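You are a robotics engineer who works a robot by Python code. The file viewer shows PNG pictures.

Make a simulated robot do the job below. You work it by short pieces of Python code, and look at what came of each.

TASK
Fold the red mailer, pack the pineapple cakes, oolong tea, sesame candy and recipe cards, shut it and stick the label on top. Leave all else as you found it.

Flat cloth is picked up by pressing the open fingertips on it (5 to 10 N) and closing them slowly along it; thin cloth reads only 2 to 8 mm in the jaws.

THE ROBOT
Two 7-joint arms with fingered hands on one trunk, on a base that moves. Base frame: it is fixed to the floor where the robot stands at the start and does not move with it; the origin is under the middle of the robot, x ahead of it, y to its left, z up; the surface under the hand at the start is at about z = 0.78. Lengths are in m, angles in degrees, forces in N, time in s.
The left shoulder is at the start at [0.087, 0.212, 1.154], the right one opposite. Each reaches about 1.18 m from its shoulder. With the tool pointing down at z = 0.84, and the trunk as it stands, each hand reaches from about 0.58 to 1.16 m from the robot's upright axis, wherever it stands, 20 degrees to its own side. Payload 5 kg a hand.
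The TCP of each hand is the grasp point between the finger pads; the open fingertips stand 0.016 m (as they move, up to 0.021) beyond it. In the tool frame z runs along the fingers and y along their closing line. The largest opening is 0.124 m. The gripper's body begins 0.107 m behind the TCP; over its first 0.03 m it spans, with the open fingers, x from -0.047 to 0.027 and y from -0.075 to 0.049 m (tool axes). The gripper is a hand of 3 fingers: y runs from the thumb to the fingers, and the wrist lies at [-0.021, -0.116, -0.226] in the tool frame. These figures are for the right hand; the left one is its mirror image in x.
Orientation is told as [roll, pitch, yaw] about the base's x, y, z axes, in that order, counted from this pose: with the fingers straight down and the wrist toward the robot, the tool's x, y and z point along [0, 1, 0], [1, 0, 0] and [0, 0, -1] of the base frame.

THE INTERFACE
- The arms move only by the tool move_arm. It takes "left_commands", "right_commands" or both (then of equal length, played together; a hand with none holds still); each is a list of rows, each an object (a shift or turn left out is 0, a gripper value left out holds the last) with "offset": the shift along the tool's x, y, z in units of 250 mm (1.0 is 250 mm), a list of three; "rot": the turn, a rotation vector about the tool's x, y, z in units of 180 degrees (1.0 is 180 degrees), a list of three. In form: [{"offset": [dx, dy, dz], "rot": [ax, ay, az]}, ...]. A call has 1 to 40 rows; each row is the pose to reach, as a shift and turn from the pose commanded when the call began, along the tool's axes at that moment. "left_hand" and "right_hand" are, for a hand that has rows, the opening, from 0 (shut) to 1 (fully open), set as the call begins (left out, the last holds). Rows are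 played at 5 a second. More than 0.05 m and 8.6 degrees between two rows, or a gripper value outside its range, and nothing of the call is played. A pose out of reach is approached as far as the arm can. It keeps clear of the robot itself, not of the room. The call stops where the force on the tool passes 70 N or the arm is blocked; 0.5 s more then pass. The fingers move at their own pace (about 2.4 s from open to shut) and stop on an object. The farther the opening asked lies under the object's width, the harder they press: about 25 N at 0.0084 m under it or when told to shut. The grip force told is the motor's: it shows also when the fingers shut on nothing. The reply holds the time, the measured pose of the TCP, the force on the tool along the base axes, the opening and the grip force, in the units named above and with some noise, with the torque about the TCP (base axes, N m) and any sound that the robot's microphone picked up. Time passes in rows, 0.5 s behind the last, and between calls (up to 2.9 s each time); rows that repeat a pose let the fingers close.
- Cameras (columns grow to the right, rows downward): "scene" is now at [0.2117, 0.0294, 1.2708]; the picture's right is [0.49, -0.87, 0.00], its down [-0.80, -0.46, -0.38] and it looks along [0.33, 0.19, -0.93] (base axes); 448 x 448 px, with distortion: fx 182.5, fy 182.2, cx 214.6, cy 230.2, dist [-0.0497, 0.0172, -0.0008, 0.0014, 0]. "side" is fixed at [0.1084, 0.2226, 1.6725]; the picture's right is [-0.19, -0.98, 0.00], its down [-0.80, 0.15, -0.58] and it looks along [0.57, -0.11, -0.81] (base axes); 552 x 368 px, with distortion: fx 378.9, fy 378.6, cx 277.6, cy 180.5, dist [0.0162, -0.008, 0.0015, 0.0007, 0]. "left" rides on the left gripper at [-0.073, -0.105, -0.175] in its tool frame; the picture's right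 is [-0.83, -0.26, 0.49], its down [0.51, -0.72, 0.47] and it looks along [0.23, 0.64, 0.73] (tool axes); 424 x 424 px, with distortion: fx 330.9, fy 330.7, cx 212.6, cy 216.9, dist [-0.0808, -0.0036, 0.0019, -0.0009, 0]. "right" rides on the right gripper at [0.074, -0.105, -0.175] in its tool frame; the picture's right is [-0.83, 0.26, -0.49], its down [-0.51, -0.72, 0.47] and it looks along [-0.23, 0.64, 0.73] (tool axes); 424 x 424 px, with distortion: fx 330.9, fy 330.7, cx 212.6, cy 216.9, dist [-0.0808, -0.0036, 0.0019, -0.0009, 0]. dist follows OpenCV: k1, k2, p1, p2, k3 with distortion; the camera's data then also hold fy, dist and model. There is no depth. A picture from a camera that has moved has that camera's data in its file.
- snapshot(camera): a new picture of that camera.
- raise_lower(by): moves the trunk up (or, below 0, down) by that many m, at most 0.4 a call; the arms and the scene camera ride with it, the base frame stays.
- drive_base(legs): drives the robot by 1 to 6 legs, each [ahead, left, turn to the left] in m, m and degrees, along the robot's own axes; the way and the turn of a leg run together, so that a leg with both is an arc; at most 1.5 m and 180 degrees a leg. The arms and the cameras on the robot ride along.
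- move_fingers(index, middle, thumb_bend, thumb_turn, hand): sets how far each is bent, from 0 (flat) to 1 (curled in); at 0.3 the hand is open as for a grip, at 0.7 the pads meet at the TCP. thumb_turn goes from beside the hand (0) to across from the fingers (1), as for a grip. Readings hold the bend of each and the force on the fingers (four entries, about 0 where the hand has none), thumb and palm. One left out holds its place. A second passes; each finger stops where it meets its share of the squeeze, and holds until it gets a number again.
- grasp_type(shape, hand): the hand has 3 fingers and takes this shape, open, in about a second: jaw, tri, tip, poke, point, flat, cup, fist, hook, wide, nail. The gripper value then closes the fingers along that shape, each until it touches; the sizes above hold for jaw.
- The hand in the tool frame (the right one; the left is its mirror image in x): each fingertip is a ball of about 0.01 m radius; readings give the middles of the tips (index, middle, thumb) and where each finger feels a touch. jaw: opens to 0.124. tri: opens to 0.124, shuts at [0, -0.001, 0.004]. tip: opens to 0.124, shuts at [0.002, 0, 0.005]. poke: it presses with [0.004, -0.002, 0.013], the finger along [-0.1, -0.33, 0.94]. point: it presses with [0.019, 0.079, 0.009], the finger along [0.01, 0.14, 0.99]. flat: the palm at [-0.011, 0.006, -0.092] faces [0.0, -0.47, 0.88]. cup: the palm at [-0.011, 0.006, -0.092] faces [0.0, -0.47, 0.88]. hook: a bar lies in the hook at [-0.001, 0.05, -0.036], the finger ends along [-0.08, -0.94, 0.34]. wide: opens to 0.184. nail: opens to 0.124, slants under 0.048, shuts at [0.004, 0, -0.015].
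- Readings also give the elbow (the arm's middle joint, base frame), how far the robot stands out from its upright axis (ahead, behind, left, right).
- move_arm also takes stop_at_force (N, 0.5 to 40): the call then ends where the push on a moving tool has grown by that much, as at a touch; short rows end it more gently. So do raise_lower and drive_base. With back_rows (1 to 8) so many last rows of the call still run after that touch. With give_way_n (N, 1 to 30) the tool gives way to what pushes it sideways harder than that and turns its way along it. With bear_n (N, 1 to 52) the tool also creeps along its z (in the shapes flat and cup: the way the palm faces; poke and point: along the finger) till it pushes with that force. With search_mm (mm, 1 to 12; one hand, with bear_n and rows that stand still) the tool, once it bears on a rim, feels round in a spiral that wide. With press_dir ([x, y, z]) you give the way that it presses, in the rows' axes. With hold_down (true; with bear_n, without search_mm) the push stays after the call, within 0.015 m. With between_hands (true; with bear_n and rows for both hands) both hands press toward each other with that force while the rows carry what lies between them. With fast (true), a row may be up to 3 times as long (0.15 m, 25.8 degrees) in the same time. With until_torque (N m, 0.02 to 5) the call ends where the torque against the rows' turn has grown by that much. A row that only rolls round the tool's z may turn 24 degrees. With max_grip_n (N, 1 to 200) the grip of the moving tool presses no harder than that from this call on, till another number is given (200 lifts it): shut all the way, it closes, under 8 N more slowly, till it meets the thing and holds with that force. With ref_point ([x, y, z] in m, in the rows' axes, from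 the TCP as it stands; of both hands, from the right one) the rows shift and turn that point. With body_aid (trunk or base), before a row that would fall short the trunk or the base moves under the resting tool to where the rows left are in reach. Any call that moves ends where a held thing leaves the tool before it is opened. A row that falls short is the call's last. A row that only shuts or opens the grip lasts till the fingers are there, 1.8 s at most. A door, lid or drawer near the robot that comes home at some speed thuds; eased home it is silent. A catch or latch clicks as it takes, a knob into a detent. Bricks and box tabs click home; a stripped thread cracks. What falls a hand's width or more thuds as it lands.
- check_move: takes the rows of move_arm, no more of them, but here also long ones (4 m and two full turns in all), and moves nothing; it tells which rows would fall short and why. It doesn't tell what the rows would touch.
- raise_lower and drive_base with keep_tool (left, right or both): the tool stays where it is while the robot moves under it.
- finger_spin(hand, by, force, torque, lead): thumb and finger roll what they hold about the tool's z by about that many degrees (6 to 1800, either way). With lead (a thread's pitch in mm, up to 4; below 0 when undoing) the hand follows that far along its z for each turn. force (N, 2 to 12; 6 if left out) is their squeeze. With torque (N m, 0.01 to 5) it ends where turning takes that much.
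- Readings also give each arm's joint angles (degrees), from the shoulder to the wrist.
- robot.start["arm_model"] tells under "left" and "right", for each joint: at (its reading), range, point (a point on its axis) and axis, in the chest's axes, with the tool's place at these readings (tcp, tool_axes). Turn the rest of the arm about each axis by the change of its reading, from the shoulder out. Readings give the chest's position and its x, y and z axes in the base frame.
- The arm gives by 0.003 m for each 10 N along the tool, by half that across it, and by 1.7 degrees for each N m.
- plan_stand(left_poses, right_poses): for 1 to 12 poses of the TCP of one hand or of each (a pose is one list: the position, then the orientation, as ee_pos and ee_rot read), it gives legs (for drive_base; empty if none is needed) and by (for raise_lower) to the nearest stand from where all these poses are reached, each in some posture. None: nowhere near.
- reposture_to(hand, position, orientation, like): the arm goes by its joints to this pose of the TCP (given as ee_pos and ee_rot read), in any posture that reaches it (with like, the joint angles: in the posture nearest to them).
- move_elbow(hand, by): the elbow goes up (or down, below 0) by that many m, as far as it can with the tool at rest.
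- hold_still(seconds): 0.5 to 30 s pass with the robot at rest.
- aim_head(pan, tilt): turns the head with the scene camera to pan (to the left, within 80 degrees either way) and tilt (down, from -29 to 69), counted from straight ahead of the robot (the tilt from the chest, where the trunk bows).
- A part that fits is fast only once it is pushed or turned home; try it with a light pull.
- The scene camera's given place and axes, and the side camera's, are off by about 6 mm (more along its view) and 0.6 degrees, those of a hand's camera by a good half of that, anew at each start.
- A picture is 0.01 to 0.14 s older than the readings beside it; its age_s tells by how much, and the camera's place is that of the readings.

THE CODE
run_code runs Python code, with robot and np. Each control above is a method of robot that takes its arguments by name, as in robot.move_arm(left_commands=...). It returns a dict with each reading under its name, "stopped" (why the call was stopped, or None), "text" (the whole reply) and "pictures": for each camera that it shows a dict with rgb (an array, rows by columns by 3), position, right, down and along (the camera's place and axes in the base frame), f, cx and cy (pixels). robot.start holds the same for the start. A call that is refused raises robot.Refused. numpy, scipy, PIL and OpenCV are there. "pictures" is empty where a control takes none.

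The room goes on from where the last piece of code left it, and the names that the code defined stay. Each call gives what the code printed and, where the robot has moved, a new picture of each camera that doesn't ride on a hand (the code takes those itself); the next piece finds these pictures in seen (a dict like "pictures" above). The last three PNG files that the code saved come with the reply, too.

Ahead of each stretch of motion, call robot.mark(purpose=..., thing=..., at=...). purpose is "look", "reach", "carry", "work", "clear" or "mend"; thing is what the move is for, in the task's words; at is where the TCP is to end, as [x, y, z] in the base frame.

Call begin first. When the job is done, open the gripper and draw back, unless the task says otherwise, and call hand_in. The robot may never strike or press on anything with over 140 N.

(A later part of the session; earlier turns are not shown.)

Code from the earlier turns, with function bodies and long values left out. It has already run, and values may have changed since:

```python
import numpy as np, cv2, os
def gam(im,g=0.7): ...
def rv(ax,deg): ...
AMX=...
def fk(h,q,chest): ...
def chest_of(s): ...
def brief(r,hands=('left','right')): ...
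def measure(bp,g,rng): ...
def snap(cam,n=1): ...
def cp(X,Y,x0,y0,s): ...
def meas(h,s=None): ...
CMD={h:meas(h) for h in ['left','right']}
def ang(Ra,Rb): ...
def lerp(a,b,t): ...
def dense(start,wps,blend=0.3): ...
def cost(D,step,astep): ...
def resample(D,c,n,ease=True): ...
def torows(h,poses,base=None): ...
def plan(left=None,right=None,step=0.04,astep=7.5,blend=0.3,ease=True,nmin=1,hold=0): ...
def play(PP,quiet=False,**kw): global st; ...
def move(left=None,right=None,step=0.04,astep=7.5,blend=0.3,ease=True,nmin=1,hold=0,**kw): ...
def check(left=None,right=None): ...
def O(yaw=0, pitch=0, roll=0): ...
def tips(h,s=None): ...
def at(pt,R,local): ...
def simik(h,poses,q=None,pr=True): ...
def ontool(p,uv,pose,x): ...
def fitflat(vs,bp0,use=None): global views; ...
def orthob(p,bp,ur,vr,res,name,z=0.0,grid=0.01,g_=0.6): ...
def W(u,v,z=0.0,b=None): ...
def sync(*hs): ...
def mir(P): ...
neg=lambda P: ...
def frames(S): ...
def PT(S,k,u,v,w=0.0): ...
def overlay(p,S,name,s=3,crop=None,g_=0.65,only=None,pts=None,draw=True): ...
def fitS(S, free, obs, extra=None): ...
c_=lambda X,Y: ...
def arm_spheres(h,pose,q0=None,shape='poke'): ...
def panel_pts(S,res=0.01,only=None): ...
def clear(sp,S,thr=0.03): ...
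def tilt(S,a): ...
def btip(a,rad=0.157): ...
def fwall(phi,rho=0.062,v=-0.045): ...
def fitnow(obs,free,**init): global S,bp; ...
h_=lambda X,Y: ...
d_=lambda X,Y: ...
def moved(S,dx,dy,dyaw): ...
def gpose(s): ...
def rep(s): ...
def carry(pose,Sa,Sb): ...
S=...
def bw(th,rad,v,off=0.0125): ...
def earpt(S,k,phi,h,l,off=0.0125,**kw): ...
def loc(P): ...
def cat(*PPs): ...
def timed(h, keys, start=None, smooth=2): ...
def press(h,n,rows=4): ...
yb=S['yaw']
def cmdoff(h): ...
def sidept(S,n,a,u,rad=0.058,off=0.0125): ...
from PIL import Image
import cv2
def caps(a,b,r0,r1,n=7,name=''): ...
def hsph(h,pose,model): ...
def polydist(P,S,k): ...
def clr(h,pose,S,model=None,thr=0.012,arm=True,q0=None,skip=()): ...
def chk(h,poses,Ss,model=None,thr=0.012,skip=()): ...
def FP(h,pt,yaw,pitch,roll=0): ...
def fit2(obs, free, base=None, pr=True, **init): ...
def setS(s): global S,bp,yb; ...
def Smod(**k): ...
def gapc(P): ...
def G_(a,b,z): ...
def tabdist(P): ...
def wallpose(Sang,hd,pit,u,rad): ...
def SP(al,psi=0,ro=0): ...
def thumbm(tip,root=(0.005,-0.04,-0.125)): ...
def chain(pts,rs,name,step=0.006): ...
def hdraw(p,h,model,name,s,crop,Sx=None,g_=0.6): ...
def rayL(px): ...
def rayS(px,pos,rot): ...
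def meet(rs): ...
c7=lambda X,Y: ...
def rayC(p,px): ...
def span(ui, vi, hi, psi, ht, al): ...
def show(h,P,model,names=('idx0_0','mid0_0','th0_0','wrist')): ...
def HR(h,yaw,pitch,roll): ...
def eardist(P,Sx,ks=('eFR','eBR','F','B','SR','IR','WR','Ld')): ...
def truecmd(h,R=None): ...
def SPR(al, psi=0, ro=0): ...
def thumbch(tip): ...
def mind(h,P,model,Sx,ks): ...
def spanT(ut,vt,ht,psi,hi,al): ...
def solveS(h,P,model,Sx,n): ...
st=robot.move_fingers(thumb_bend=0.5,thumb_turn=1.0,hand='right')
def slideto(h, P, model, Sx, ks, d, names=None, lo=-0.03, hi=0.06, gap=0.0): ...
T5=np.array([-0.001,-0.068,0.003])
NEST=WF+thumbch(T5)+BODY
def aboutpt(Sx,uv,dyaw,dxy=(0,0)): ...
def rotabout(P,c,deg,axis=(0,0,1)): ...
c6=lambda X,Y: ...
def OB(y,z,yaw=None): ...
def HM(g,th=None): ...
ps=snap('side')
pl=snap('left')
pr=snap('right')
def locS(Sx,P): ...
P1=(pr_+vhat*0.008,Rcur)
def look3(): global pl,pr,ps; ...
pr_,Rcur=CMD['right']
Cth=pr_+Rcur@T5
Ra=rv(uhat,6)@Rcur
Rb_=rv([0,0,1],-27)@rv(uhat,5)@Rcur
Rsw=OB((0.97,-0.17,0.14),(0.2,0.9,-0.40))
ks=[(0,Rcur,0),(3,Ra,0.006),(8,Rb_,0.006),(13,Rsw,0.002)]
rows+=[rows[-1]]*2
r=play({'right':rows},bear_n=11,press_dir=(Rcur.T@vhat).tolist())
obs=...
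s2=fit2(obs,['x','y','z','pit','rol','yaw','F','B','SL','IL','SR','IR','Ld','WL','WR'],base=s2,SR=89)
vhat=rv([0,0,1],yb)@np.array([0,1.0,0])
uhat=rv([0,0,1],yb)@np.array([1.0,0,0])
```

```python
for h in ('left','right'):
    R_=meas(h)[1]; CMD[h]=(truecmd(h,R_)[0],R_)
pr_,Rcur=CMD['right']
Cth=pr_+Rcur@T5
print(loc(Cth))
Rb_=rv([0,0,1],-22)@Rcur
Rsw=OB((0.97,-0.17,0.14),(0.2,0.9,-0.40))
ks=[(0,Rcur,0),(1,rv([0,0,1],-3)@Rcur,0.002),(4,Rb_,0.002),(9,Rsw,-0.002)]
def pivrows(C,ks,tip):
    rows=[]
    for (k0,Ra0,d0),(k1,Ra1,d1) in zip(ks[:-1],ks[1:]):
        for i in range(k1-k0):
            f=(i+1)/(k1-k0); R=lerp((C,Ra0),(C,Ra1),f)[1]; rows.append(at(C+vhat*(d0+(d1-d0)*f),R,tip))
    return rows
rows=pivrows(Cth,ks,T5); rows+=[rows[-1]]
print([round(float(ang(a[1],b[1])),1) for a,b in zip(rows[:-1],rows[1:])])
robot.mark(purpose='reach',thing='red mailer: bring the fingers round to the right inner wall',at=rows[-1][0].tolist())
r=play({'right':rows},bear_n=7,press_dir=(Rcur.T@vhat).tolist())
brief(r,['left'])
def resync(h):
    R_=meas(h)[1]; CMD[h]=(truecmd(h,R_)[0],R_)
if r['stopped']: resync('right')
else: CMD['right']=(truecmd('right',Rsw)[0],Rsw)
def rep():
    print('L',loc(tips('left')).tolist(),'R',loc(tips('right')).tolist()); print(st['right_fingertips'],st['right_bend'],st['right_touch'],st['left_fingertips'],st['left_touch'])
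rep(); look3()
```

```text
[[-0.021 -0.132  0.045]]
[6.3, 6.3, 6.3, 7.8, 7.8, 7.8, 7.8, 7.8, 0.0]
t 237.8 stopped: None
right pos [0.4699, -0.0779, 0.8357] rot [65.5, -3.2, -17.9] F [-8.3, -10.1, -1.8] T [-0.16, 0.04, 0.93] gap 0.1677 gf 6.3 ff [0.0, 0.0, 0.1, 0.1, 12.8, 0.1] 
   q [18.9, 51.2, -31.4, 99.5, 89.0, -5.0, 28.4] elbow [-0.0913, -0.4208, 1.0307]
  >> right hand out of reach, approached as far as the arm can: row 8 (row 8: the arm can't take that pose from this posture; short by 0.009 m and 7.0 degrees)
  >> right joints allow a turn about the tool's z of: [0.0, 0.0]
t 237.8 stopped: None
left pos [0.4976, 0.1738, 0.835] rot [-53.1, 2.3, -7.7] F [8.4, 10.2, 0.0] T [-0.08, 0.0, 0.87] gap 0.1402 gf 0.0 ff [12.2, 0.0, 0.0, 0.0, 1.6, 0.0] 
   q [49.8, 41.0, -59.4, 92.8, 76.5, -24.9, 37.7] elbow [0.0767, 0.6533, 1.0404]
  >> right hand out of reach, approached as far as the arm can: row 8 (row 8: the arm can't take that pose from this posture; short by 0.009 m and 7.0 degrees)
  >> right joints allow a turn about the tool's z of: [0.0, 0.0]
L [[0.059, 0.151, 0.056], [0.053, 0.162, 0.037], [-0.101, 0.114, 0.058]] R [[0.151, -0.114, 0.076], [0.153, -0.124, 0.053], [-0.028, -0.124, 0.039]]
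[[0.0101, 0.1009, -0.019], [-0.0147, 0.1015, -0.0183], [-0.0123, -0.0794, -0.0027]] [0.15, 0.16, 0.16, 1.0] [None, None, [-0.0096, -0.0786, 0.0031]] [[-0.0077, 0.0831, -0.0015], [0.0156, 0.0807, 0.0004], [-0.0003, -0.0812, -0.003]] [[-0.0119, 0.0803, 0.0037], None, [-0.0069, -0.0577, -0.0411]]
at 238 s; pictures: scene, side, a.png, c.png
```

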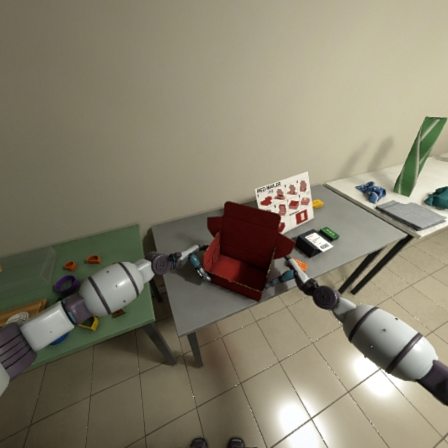

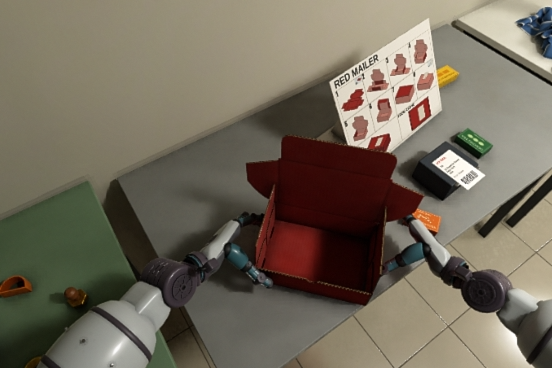

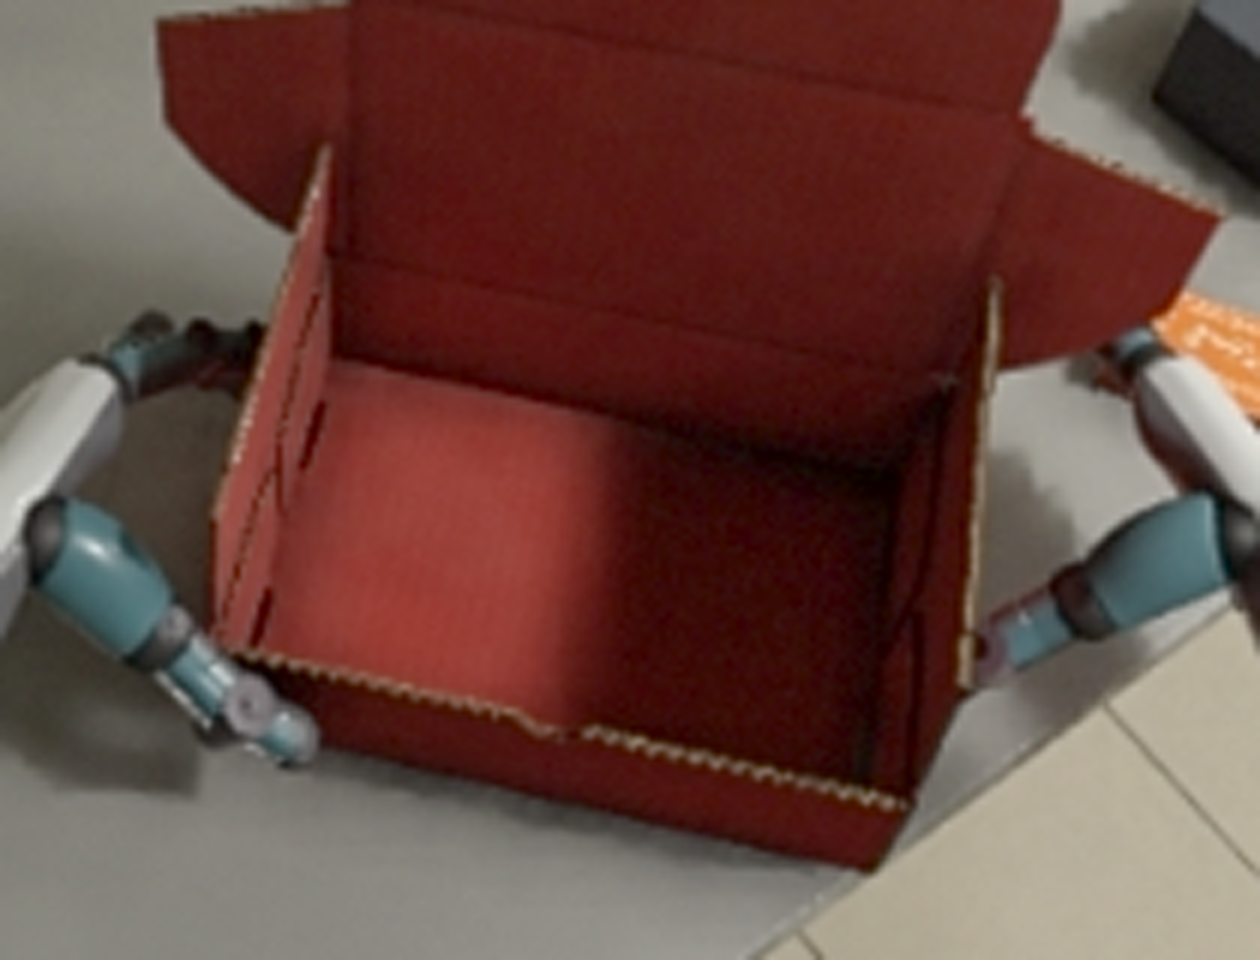

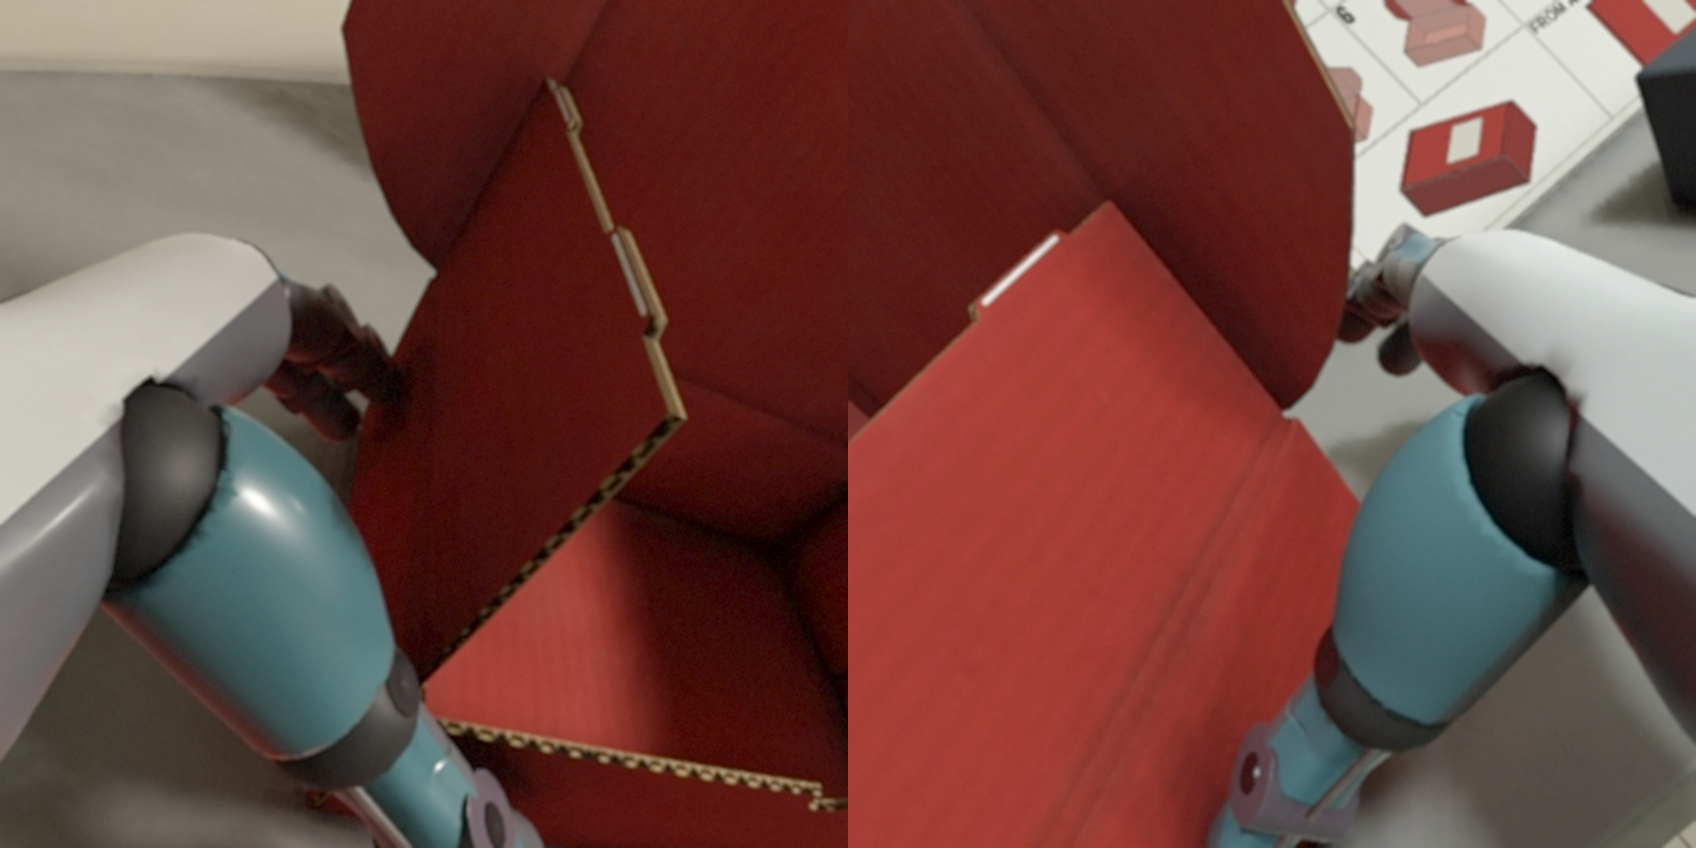

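```python
obs=[(ps,c6(156,22),'WL',0.305,0.1935),(ps,c6(240,655),'F',-0.1696,0.1273),(ps,c6(905,803),'F',-0.1696,-0.1273),(ps,c6(874,872),'base',-0.0866,-0.1302),
(ps,c6(328,358),'base',0.0866,0.1302),(ps,c6(997,280),'IR',0.081,-0.3015),(ps,c6(964,685),'IR',-0.081,-0.3015),(ps,c6(327,146),'IL',0.081,0.3015),
(ps,c6(1032,120),'Ld',0.339,-0.1195),(ps,c6(1222,215),'WR',0.305,-0.1935),(ps,c6(333,256),'B',0.1696,0.1273),(ps,c6(948,383),'B',0.1696,-0.1273),
(pl,h_(548,80),'IL',0.081,0.3015),(pl,h_(682,416),'IL',-0.081,0.3015),(pr,h_(1110-848,201),'IR',0.081,-0.3015),(pl,h_(436,273),'SL',0.0875,0.2145),(pr,h_(1295-848,420),'SR',0.0875,-0.2145)]
s2=fit2(obs,['x','y','z','pit','rol','yaw','F','B','SL','IL','SR','IR','Ld','WL','WR'],base=s2,SR=90,IR=0)
print(locS(s2,tips('left')),locS(s2,tips('right')))
setS(dict(s2,pit=0,rol=0,z=0.7825))
vhat=rv([0,0,1],yb)@np.array([0,1.0,0]); uhat=rv([0,0,1],yb)@np.array([1.0,0,0])
print(AMX['right']['rng'].tolist(),AMX['left']['rng'].tolist())
print((rv([0,0,1],-yb)@meas('right')[1]).round(2))
print(truecmd('right'),meas('right')[0],CMD['right'][0])
q=np.array(st['right_joint angles']); pp,RR,pts,axs=fk('right',q,chest_of(st)); print((axs@rv([0,0,1],yb)).round(2),(RR.T@axs[6]).round(2),pts.round(3))
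```

```text
{'x': 0.4754, 'y': 0.0539, 'z': 0.7838, 'pit': 0.3632, 'rol': 0.2589, 'yaw': -24.3498, 'F': 86.7403, 'B': 90.386, 'SL': 90.082, 'IL': 1.4216, 'SR': 89.2749, 'IR': 1.4702, 'Ld': -1.6616, 'WL': 0.9968, 'WR': -1.2953} res [0.2, 0.1, -3.5, -0.8, 1.0, 0.5, 0.4, -0.2, -0.6, -0.3, 1.0, -1.0, 1.6, -0.5, 0.2, -0.3, 0.2, 0.0, 0.4, -0.0, -0.5, 0.3, 0.0, -0.4, 0.8, -0.5, -0.2, -0.0, -0.2, 0.9, -0.4, 2.6, -0.1, -0.3]
[[ 0.0512  0.1393  0.0546]
 [ 0.0447  0.1502  0.0348]
 [-0.1079  0.0976  0.0553]] [[ 0.1495 -0.1238  0.076 ]
 [ 0.1526 -0.1333  0.0533]
 [-0.0283 -0.1385  0.0378]]
[[-66.0, 170.0], [-23.0, 147.0], [-147.0, 147.0], [2.0, 144.0], [-164.0, 164.0], [-115.0, 115.0], [-172.0, 172.0]] [[-66.0, 170.0], [-23.0, 147.0], [-147.0, 147.0], [2.0, 144.0], [-164.0, 164.0], [-115.0, 115.0], [-172.0, 172.0]]
[[-0.1   0.99 -0.08]
 [ 0.41  0.11  0.91]
 [ 0.91  0.06 -0.41]]
(array([ 0.47404078, -0.08024851,  0.83374424]), array([[ 0.07391958,  0.94348877,  0.32305546],
       [ 0.36649992, -0.32697369,  0.87107176],
       [ 0.92747706,  0.05401054, -0.36995832]])) [ 0.4699 -0.0779  0.8357] [ 0.48175278 -0.0731817   0.82972851]
[[ 0.42 -0.91  0.  ]
 [-0.91 -0.42 -0.07]
 [ 0.37 -0.69 -0.62]
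 [ 0.65 -0.29  0.7 ]
 [ 0.59  0.77 -0.24]
 [ 0.48 -0.57 -0.66]
 [ 0.53  0.79 -0.3 ]] [0.  0.6 0.8] [[-0.151  0.021  1.344]
 [-0.15  -0.063  1.344]
 [-0.143 -0.175  1.254]
 [-0.095 -0.424  1.033]
 [ 0.033 -0.385  0.975]
 [ 0.291 -0.247  0.904]
 [ 0.335 -0.22   0.888]]
at 238 s; pictures: scene, side
```

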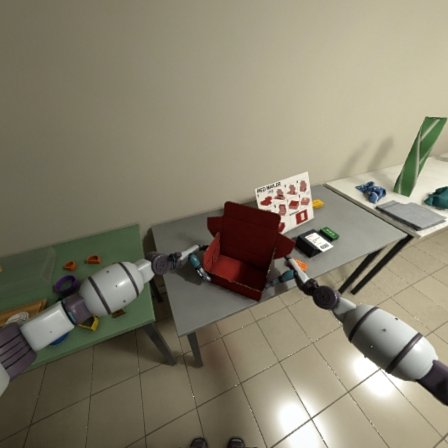

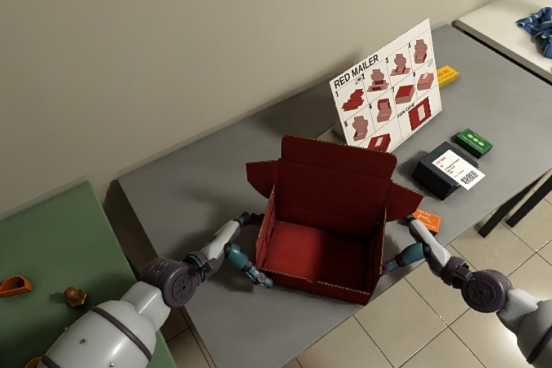

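```python
Rmeas=meas('right')[1]
Rcmd=lerp((np.zeros(3),Rmeas),(np.zeros(3),truecmd('right')[1]),0.65)[1]
CMD['right']=(truecmd('right',Rcmd)[0],Rcmd)
Cth=CMD['right'][0]+Rcmd@T5; print(loc(Cth))
K=[Rcmd,OB((0.96,-0.13,0.25),(0.17,0.96,-0.2)),OB((0.72,-0.15,0.68),(0.25,0.96,-0.08)),OB((0.4,-0.02,0.92),(0.15,0.98,-0.07)),OB((0.25,0.45,0.86),(0,0.89,-0.46)),OB((0.12,0.77,0.63),(-0.03,0.64,-0.77)),OB((0.05,0.94,0.34),(0,0.34,-0.94)),OB((0,1,0),(0,0,-1))]
Tg=np.array([0,-0.0405,0.003]); C0=W(-0.022,-0.138,0.043)
seq=[at(Cth,K[0],T5),at(C0,K[1],T5)]+[at(C0,R,Tg) for R in K[2:6]]+[at(C0,K[6],(0,-0.03,0.004)),at(C0,K[7],(0,-0.016,0.004))]
fine=[]
for a,b in zip(seq[:-1],seq[1:]):
    n=int(np.ceil(ang(a[1],b[1])/6)); fine+=[lerp(a,b,(i+1)/n) for i in range(n)]
print(len(fine))
chk('right',fine,Smod(),HM(0.06),thr=0.008,skip=('SR','eFR','IR','TR','eBR'))
check(right=fine)
```

```text
[[-0.014 -0.127  0.045]]
32
0 [ 0.469 -0.085  0.836] [ 10  40 -16  99 100 -11   7]  {'B': ('idx0_0', -0.0081), 'Ld': ('idx0_1', 0.0069)}
1 [ 0.463 -0.09   0.839] [  7  32  -8  99 105 -13  -4]  {'B': ('idx0_0', -0.0093), 'Ld': ('idx0_0', 0.0054), 'WR': ('idx0_1', 0.0058)}
2 [ 0.458 -0.095  0.841] [  4  24  -1  99 108 -17 -14]  {'B': ('idx0_0', 0.0003), 'WR': ('idx0_2', 0.003)}
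3 [ 0.452 -0.1    0.844] [  3  17   5  99 112 -21 -23]  {'WR': ('idx0_1', 0.0045)}
4 [ 0.446 -0.096  0.846] [  3  11  10  98 115 -28 -34]  {'WR': ('idx1_0', 0.0015)}
5 [ 0.44  -0.093  0.848] [  4   6  14  96 118 -34 -44]  {'WR': ('idx0_4', 0.0048)}
6 [ 0.433 -0.09   0.85 ] [  5   2  17  95 120 -40 -53]  {}
7 [ 0.427 -0.086  0.851] [  6   0  19  93 123 -45 -60]  {}
8 [ 0.421 -0.083  0.853] [  7  -2  21  91 125 -51 -67]  {}
9 [ 0.419 -0.081  0.855] [  8  -2  22  89 126 -56 -71]  {}
10 [ 0.417 -0.079  0.857] [  9  -1  22  87 127 -60 -75]  {}
11 [ 0.415 -0.077  0.859] [ 10  -1  23  86 128 -64 -79]  {}
12 [ 0.413 -0.075  0.861] [ 11   0  23  84 128 -68 -82]  {}
13 [ 0.411 -0.073  0.863] [ 13   1  23  82 129 -72 -85]  {}
14 [ 0.412 -0.069  0.863] [ 12   4  21  84 125 -71 -84]  {}
15 [ 0.412 -0.065  0.862] [ 12   6  19  86 122 -71 -83]  {}
16 [ 0.413 -0.061  0.862] [ 12   8  17  88 119 -70 -82]  {}
17 [ 0.413 -0.057  0.862] [ 13  11  15  89 115 -69 -80]  {}
18 [ 0.414 -0.053  0.862] [ 13  14  13  91 112 -69 -78]  {}
19 [ 0.414 -0.05   0.86 ] [ 13  16  11  93 108 -68 -76]  {}
20 [ 0.414 -0.047  0.858] [ 13  18   9  95 105 -67 -74]  {}
21 [ 0.415 -0.044  0.857] [ 14  20   7  96 101 -66 -71]  {}
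22 [ 0.415 -0.041  0.855] [ 14  22   5  98  97 -66 -69]  {}
23 [ 0.415 -0.038  0.853] [ 15  23   3  99  93 -65 -66]  {}
24 [ 0.414 -0.038  0.85 ] [ 16  25   1 101  89 -65 -63]  {}
25 [ 0.413 -0.039  0.846] [ 17  27  -1 102  85 -65 -59]  {}
26 [ 0.412 -0.039  0.843] [ 18  29  -4 104  80 -66 -56]  {}
27 [ 0.411 -0.039  0.839] [ 19  30  -6 105  76 -67 -52]  {}
28 [ 0.409 -0.041  0.837] [ 21  31  -9 106  72 -69 -49]  {}
29 [ 0.408 -0.044  0.834] [ 23  32 -11 106  68 -72 -46]  {}
30 [ 0.406 -0.046  0.832] [ 25  33 -14 106  65 -75 -43]  {}
31 [ 0.405 -0.048  0.83 ] [ 28  34 -17 106  61 -78 -41]  {}
right : every row is in reach
right fingertips at the last pose, as now bent (base frame): [[0.44, 0.049, 0.846], [0.463, 0.039, 0.845], [0.383, -0.125, 0.834]]
at 238 s; pictures: scene, side
```

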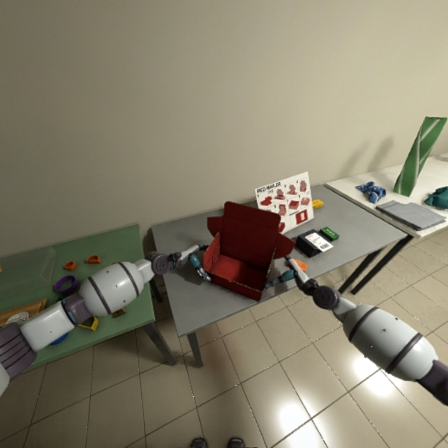

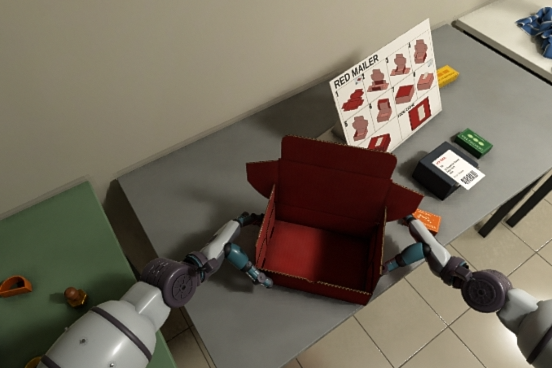

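```python
C0=W(-0.018,-0.136,0.044)
P1=at(C0,K[1],T5)
rows=[at(Cth+(C0-Cth)*f,lerp((C0,Rcmd),(C0,K[1]),f)[1],T5) for f in (0.15,0.35,0.58,0.8,1.0)]
check(right=rows)
robot.mark(purpose='reach',thing='red mailer: bring the fingers round to the right inner wall',at=rows[-1][0].tolist())
r=play({'right':rows})
brief(r,['left'])
rep(); look3()
```

```text
right : every row is in reach
right fingertips at the last pose, as now bent (base frame): [[0.528, -0.163, 0.885], [0.531, -0.171, 0.861], [0.391, -0.064, 0.814]]
t 239.4 stopped: None
right pos [0.4537, -0.1013, 0.8465] rot [76.2, -14.2, -30.7] F [-8.7, -9.0, 0.5] T [-0.21, 0.28, 0.93] gap 0.1654 gf 6.3 ff [0.0, 0.1, 0.0, 0.0, 12.1, 0.0] 
   q [16.4, 53.1, -38.9, 99.1, 77.4, 23.7, 39.5] elbow [-0.1119, -0.4319, 1.039]
  >> right joints allow a turn about the tool's z of: [10.0, -360.0]
t 239.4 stopped: None
left pos [0.497, 0.1733, 0.8347] rot [-53.1, 2.1, -7.7] F [7.8, 9.3, 0.5] T [-0.09, -0.06, 0.71] gap 0.14 gf 0.1 ff [10.7, 0.0, 0.0, 0.1, 2.1, 0.1] 
   q [49.7, 41.0, -59.4, 92.8, 76.7, -24.8, 37.4] elbow [0.078, 0.6561, 1.0426]
  >> right joints allow a turn about the tool's z of: [10.0, -360.0]
L [[0.048, 0.134, 0.057], [0.045, 0.149, 0.037], [-0.106, 0.096, 0.056]] R [[0.136, -0.177, 0.103], [0.142, -0.183, 0.079], [-0.028, -0.146, 0.037]]
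[[0.0101, 0.1009, -0.019], [-0.0147, 0.1015, -0.0183], [-0.0087, -0.0771, -0.0015]] [0.15, 0.16, 0.18, 1.0] [None, None, [-0.0049, -0.0793, 0.0052]] [[-0.0098, 0.0784, 0.0006], [0.0156, 0.0807, 0.0004], [-0.0005, -0.0799, -0.0016]] [[-0.013, 0.0773, 0.0056], None, [-0.007, -0.0643, -0.0324]]
at 239 s; pictures: scene, side, a.png, c.png
```

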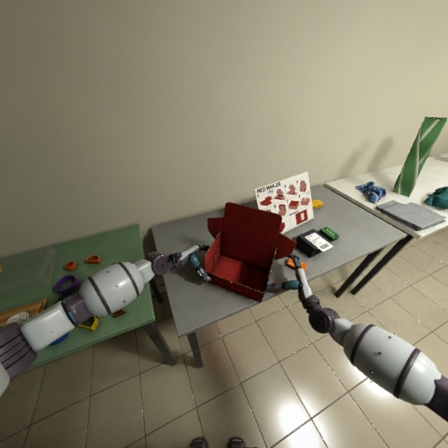

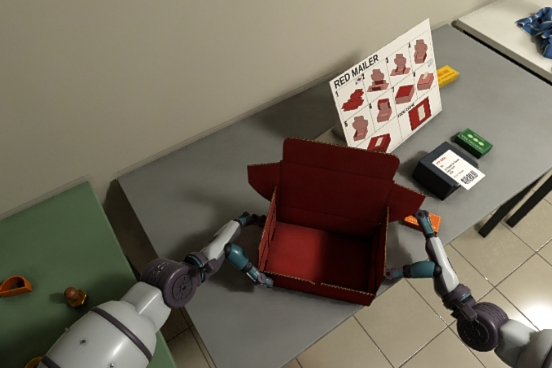

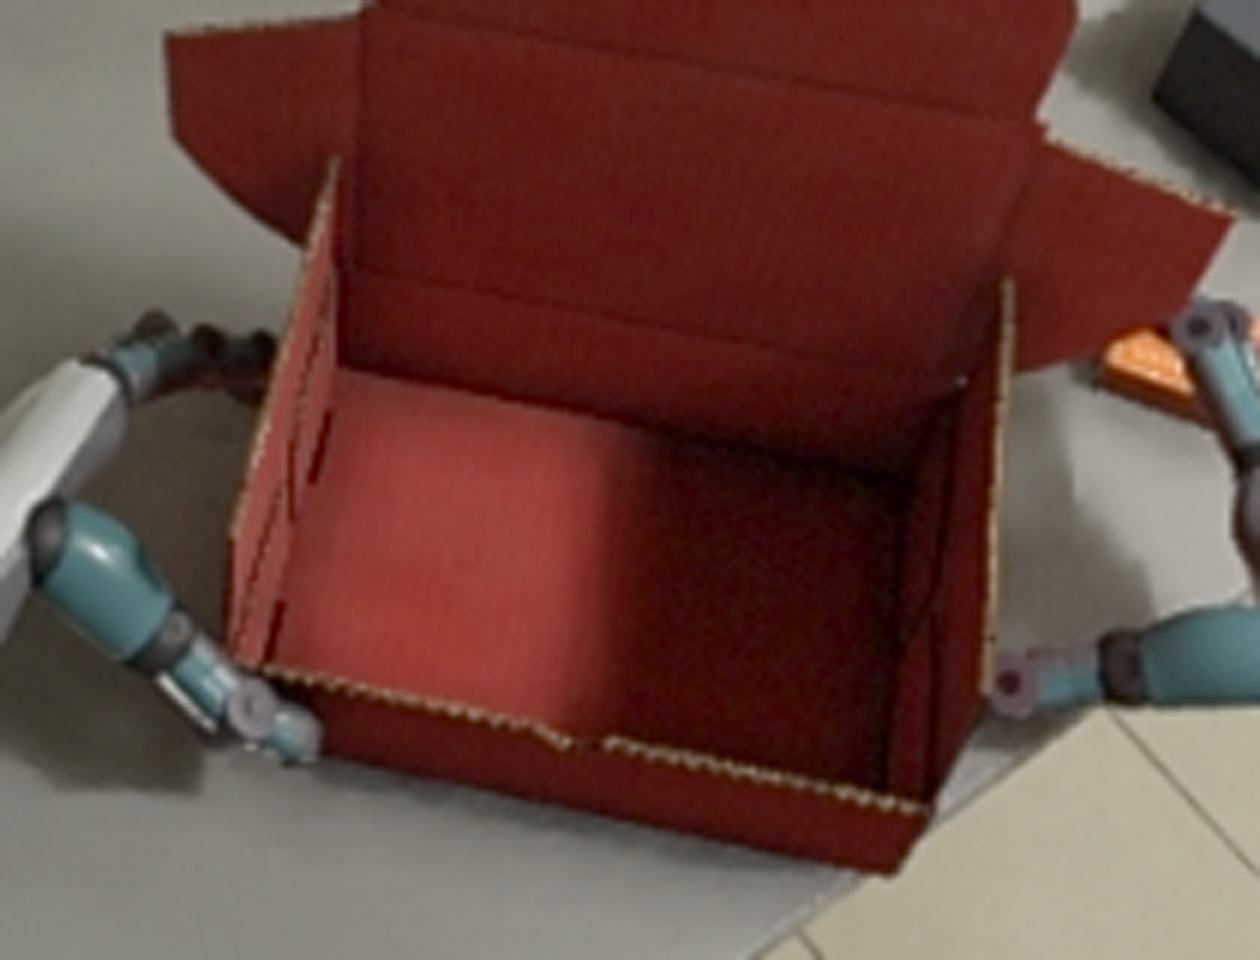

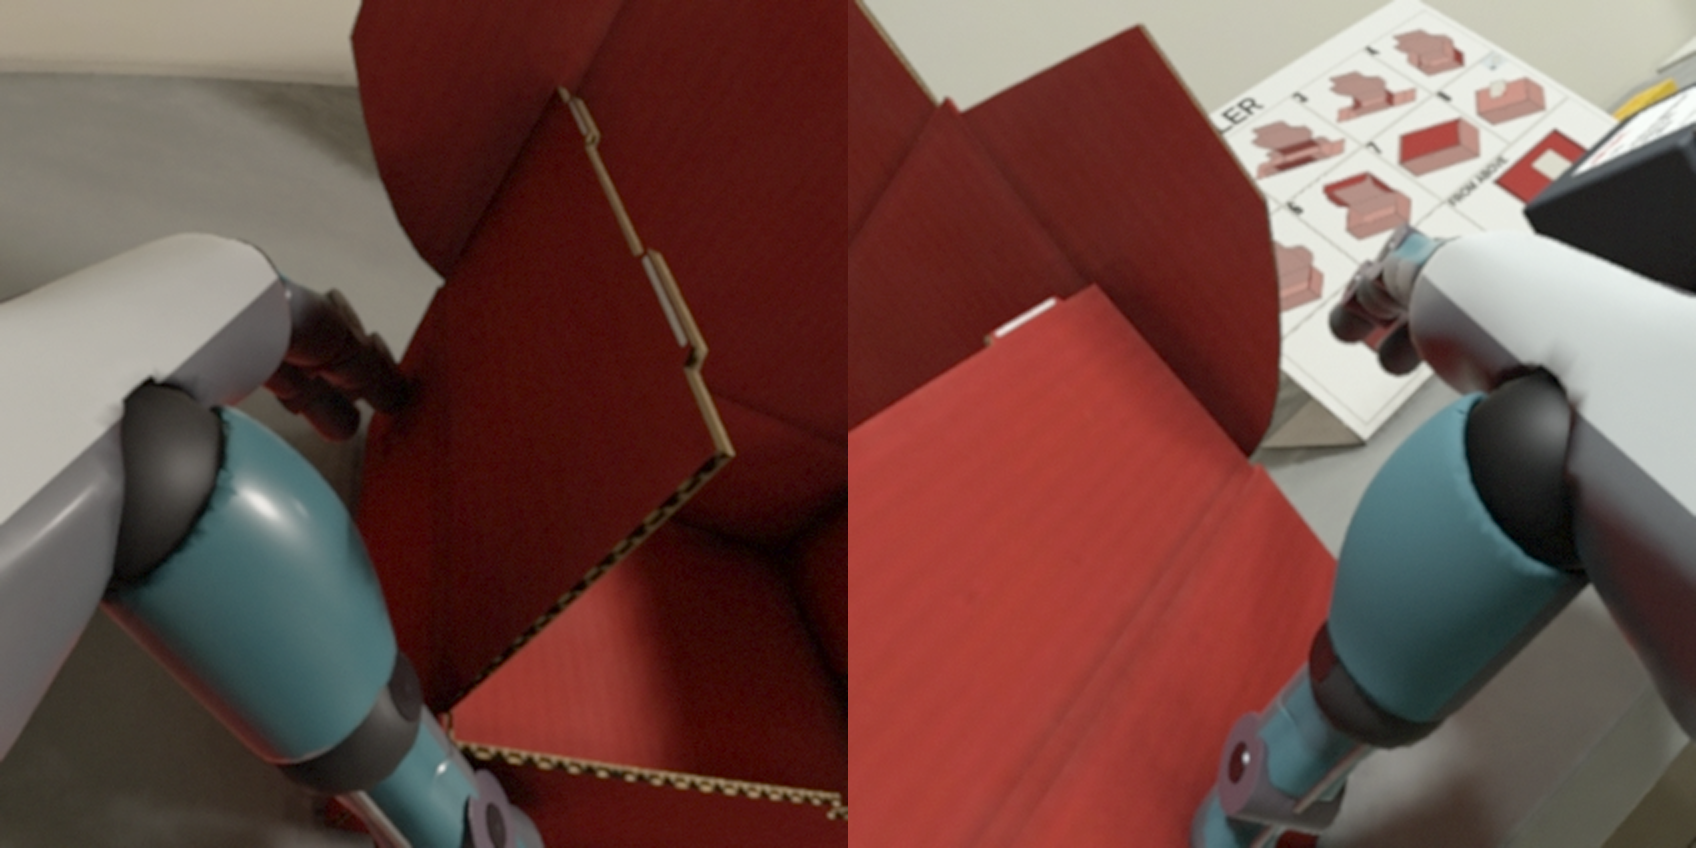

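```python
robot.mark(purpose='reach',thing='red mailer: curl the fingers for the right inner wall',at=CMD['right'][0].tolist())
st=robot.move_fingers(index=0.5,middle=0.5,hand='right')
brief(st); rep(); look3()
```

```text
t 240.7 stopped: None
left pos [0.4969, 0.1732, 0.8344] rot [-53.1, 2.3, -7.8] F [7.4, 8.4, 0.2] T [-0.09, 0.0, 0.71] gap 0.1412 gf 0.1 ff [10.2, 0.0, 0.0, 0.0, 0.6, 0.0] 
   q [49.7, 41.0, -59.5, 92.7, 77.0, -24.9, 37.0] elbow [0.078, 0.6561, 1.0426]
right pos [0.4538, -0.1016, 0.8469] rot [76.3, -14.2, -30.5] F [-7.7, -8.0, 1.2] T [-0.17, 0.28, 1.05] gap 0.1307 gf 6.1 ff [0.0, 0.0, 0.1, 0.0, 11.6, 0.0] 
   q [16.6, 53.3, -39.2, 99.1, 77.0, 23.8, 40.2] elbow [-0.1087, -0.4326, 1.0404]
L [[0.047, 0.136, 0.057], [0.045, 0.149, 0.036], [-0.106, 0.096, 0.056]] R [[0.107, -0.154, 0.091], [0.114, -0.162, 0.066], [-0.031, -0.145, 0.038]]
[[0.0107, 0.0673, 0.0004], [-0.0159, 0.0687, 0.0001], [-0.0073, -0.0795, -0.0009]] [0.35, 0.32, 0.12, 1.0] [None, None, [-0.0038, -0.0881, 0.0057]] [[-0.0093, 0.0786, -0.0014], [0.0156, 0.0807, 0.0004], [0.0001, -0.0796, -0.0019]] [[-0.0138, 0.0791, 0.0055], None, [-0.0075, -0.0626, -0.0363]]
at 241 s; pictures: scene, side, a.png, c.png
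```

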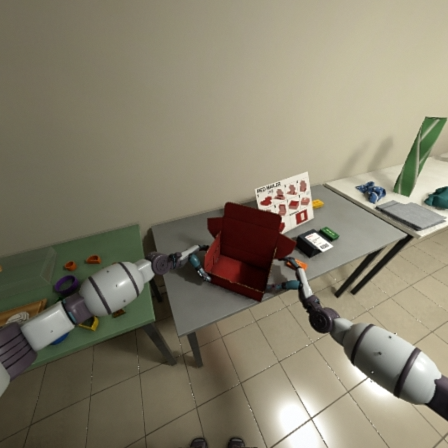

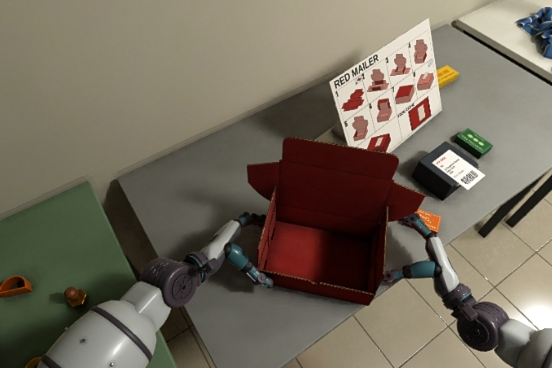

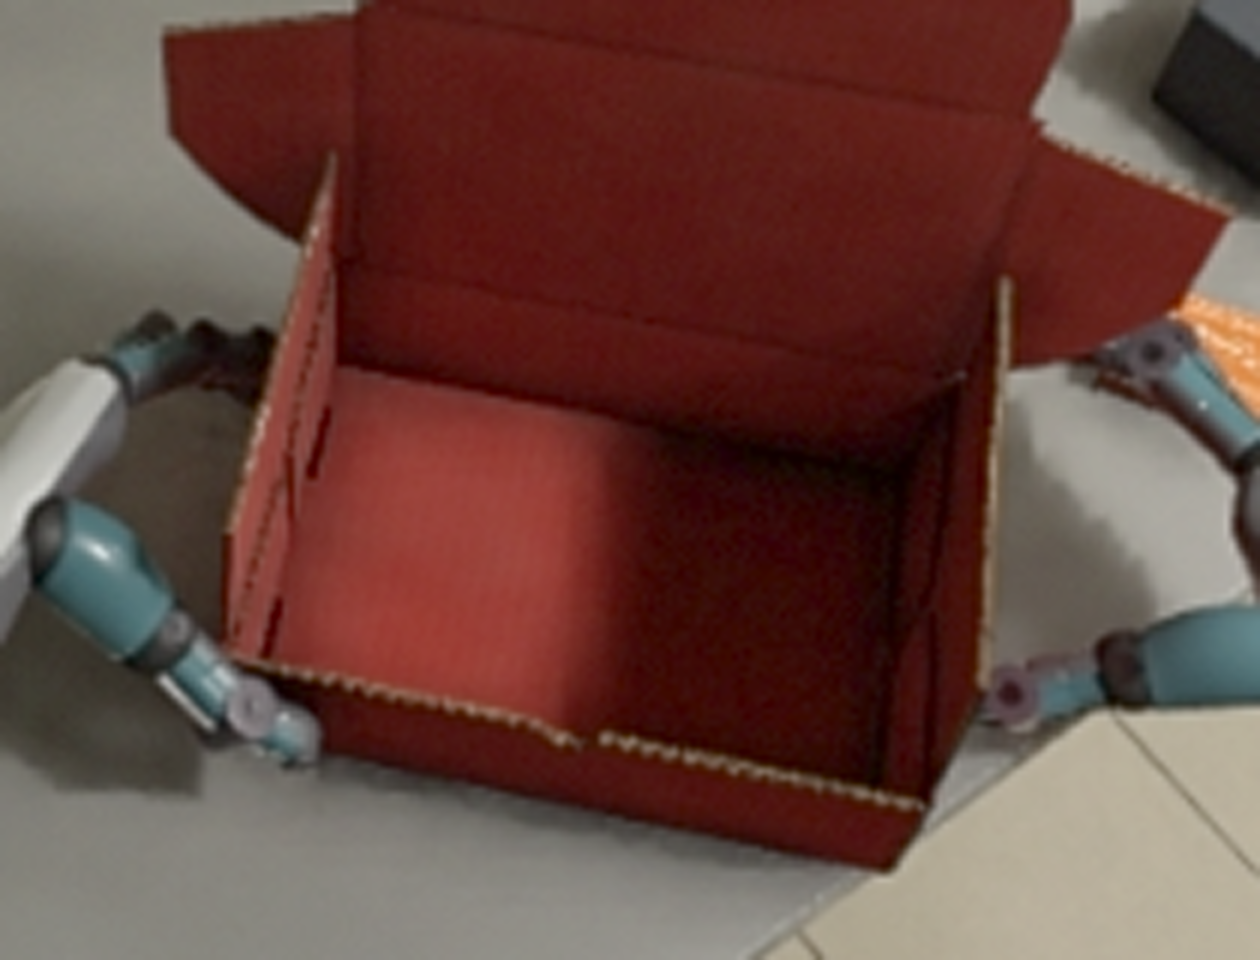

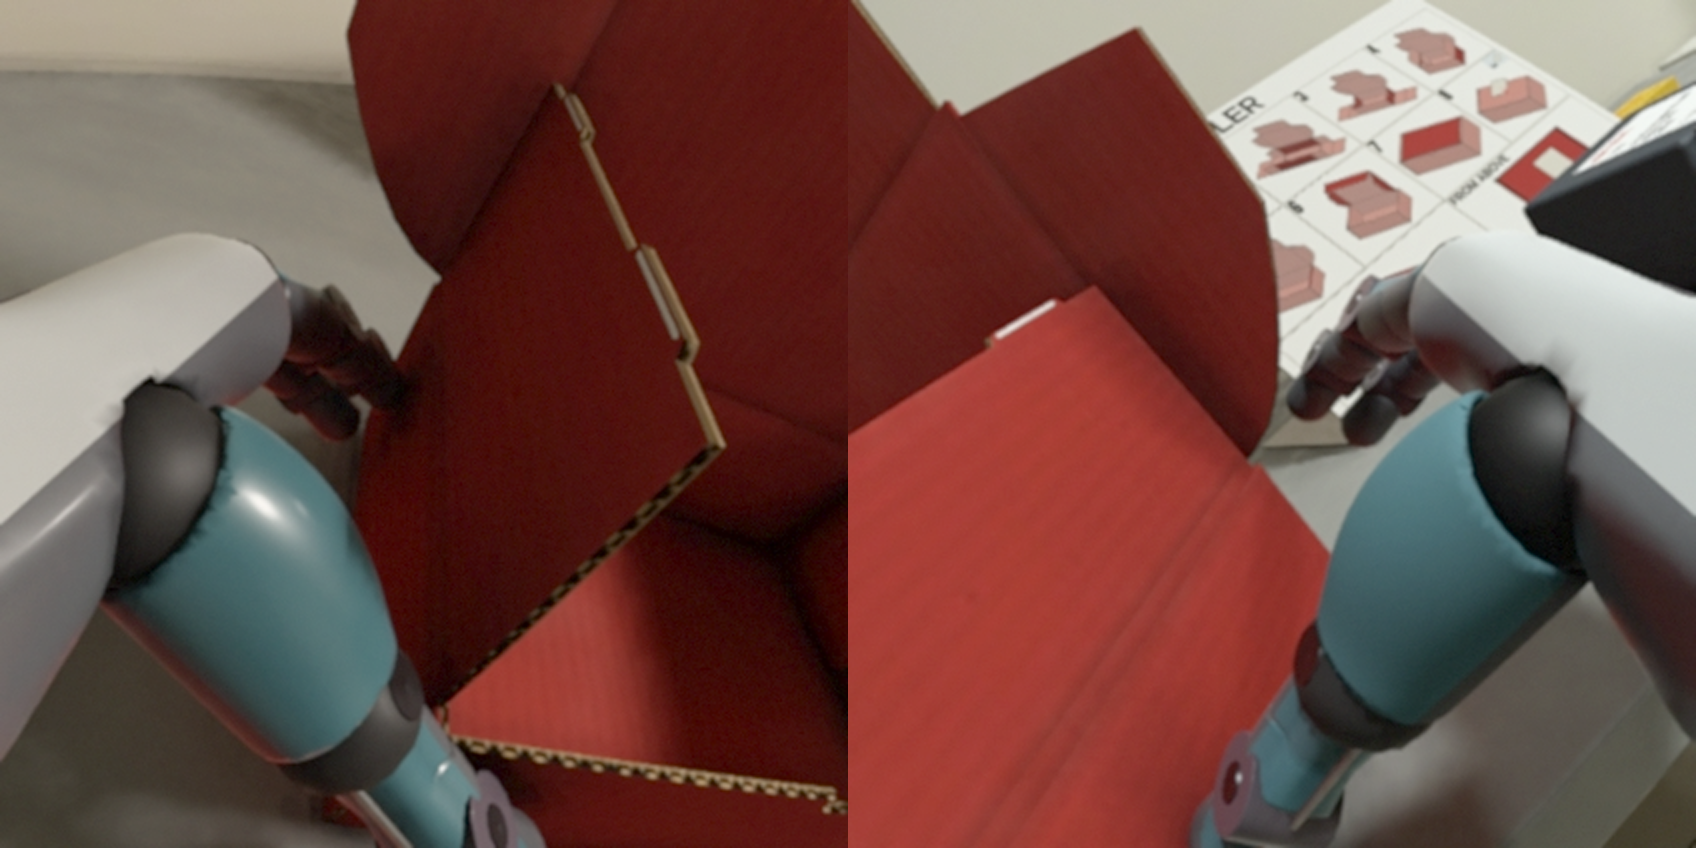

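```python
pr_,Rcur=CMD['right']
rows=timed('right',[(3,(pr_-vhat*0.002,Rcur)),(7,(pr_-vhat*0.002,Rcur))],smooth=0)
r=play({'right':rows},right_hand=0.06/0.184,bear_n=8,press_dir=(Rcur.T@vhat).tolist())
brief(r,['left'])
CMD['right']=(truecmd('right',Rcur)[0],Rcur)
print(st['right_shape'])
rep(); look3()
```

```text
t 244.4 stopped: None
right pos [0.4511, -0.1139, 0.8437] rot [76.7, -14.5, -31.6] F [-5.7, -8.4, 0.5] T [-0.11, 0.03, 0.43] gap 0.058 gf 0.0 ff [0.1, 0.1, 0.1, 0.0, 9.1, 0.0] 
   q [15.6, 54.0, -38.8, 98.9, 76.5, 25.4, 41.1] elbow [-0.1166, -0.4311, 1.0445]
  >> right joints allow a turn about the tool's z of: [10.0, -360.0]
t 244.4 stopped: None
left pos [0.4953, 0.1716, 0.832] rot [-53.0, 2.4, -7.9] F [6.1, 7.9, 0.7] T [0.0, 0.0, 0.73] gap 0.1399 gf 0.1 ff [9.1, 0.1, 0.0, 0.1, 0.0, 0.0] 
   q [49.7, 41.0, -59.5, 92.8, 76.7, -25.0, 37.4] elbow [0.078, 0.6561, 1.0426]
  >> right joints allow a turn about the tool's z of: [10.0, -360.0]
wide
L [[0.047, 0.132, 0.053], [0.044, 0.147, 0.033], [-0.108, 0.096, 0.055]] R [[0.084, -0.16, 0.079], [0.089, -0.167, 0.057], [0.012, -0.154, 0.052]]
[[0.0095, 0.0397, 0.005], [-0.0143, 0.0396, 0.0046], [0.001, -0.0367, 0.0041]] [0.51, 0.51, 0.53, 1.0] [None, None, [0.0063, -0.0424, 0.0166]] [[-0.0093, 0.0791, 0.0005], [0.0156, 0.0807, 0.0004], [0.0004, -0.0805, -0.0035]] [[-0.0138, 0.0811, 0.0059], None, None]
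at 244 s; pictures: scene, side, a.png, c.png
```

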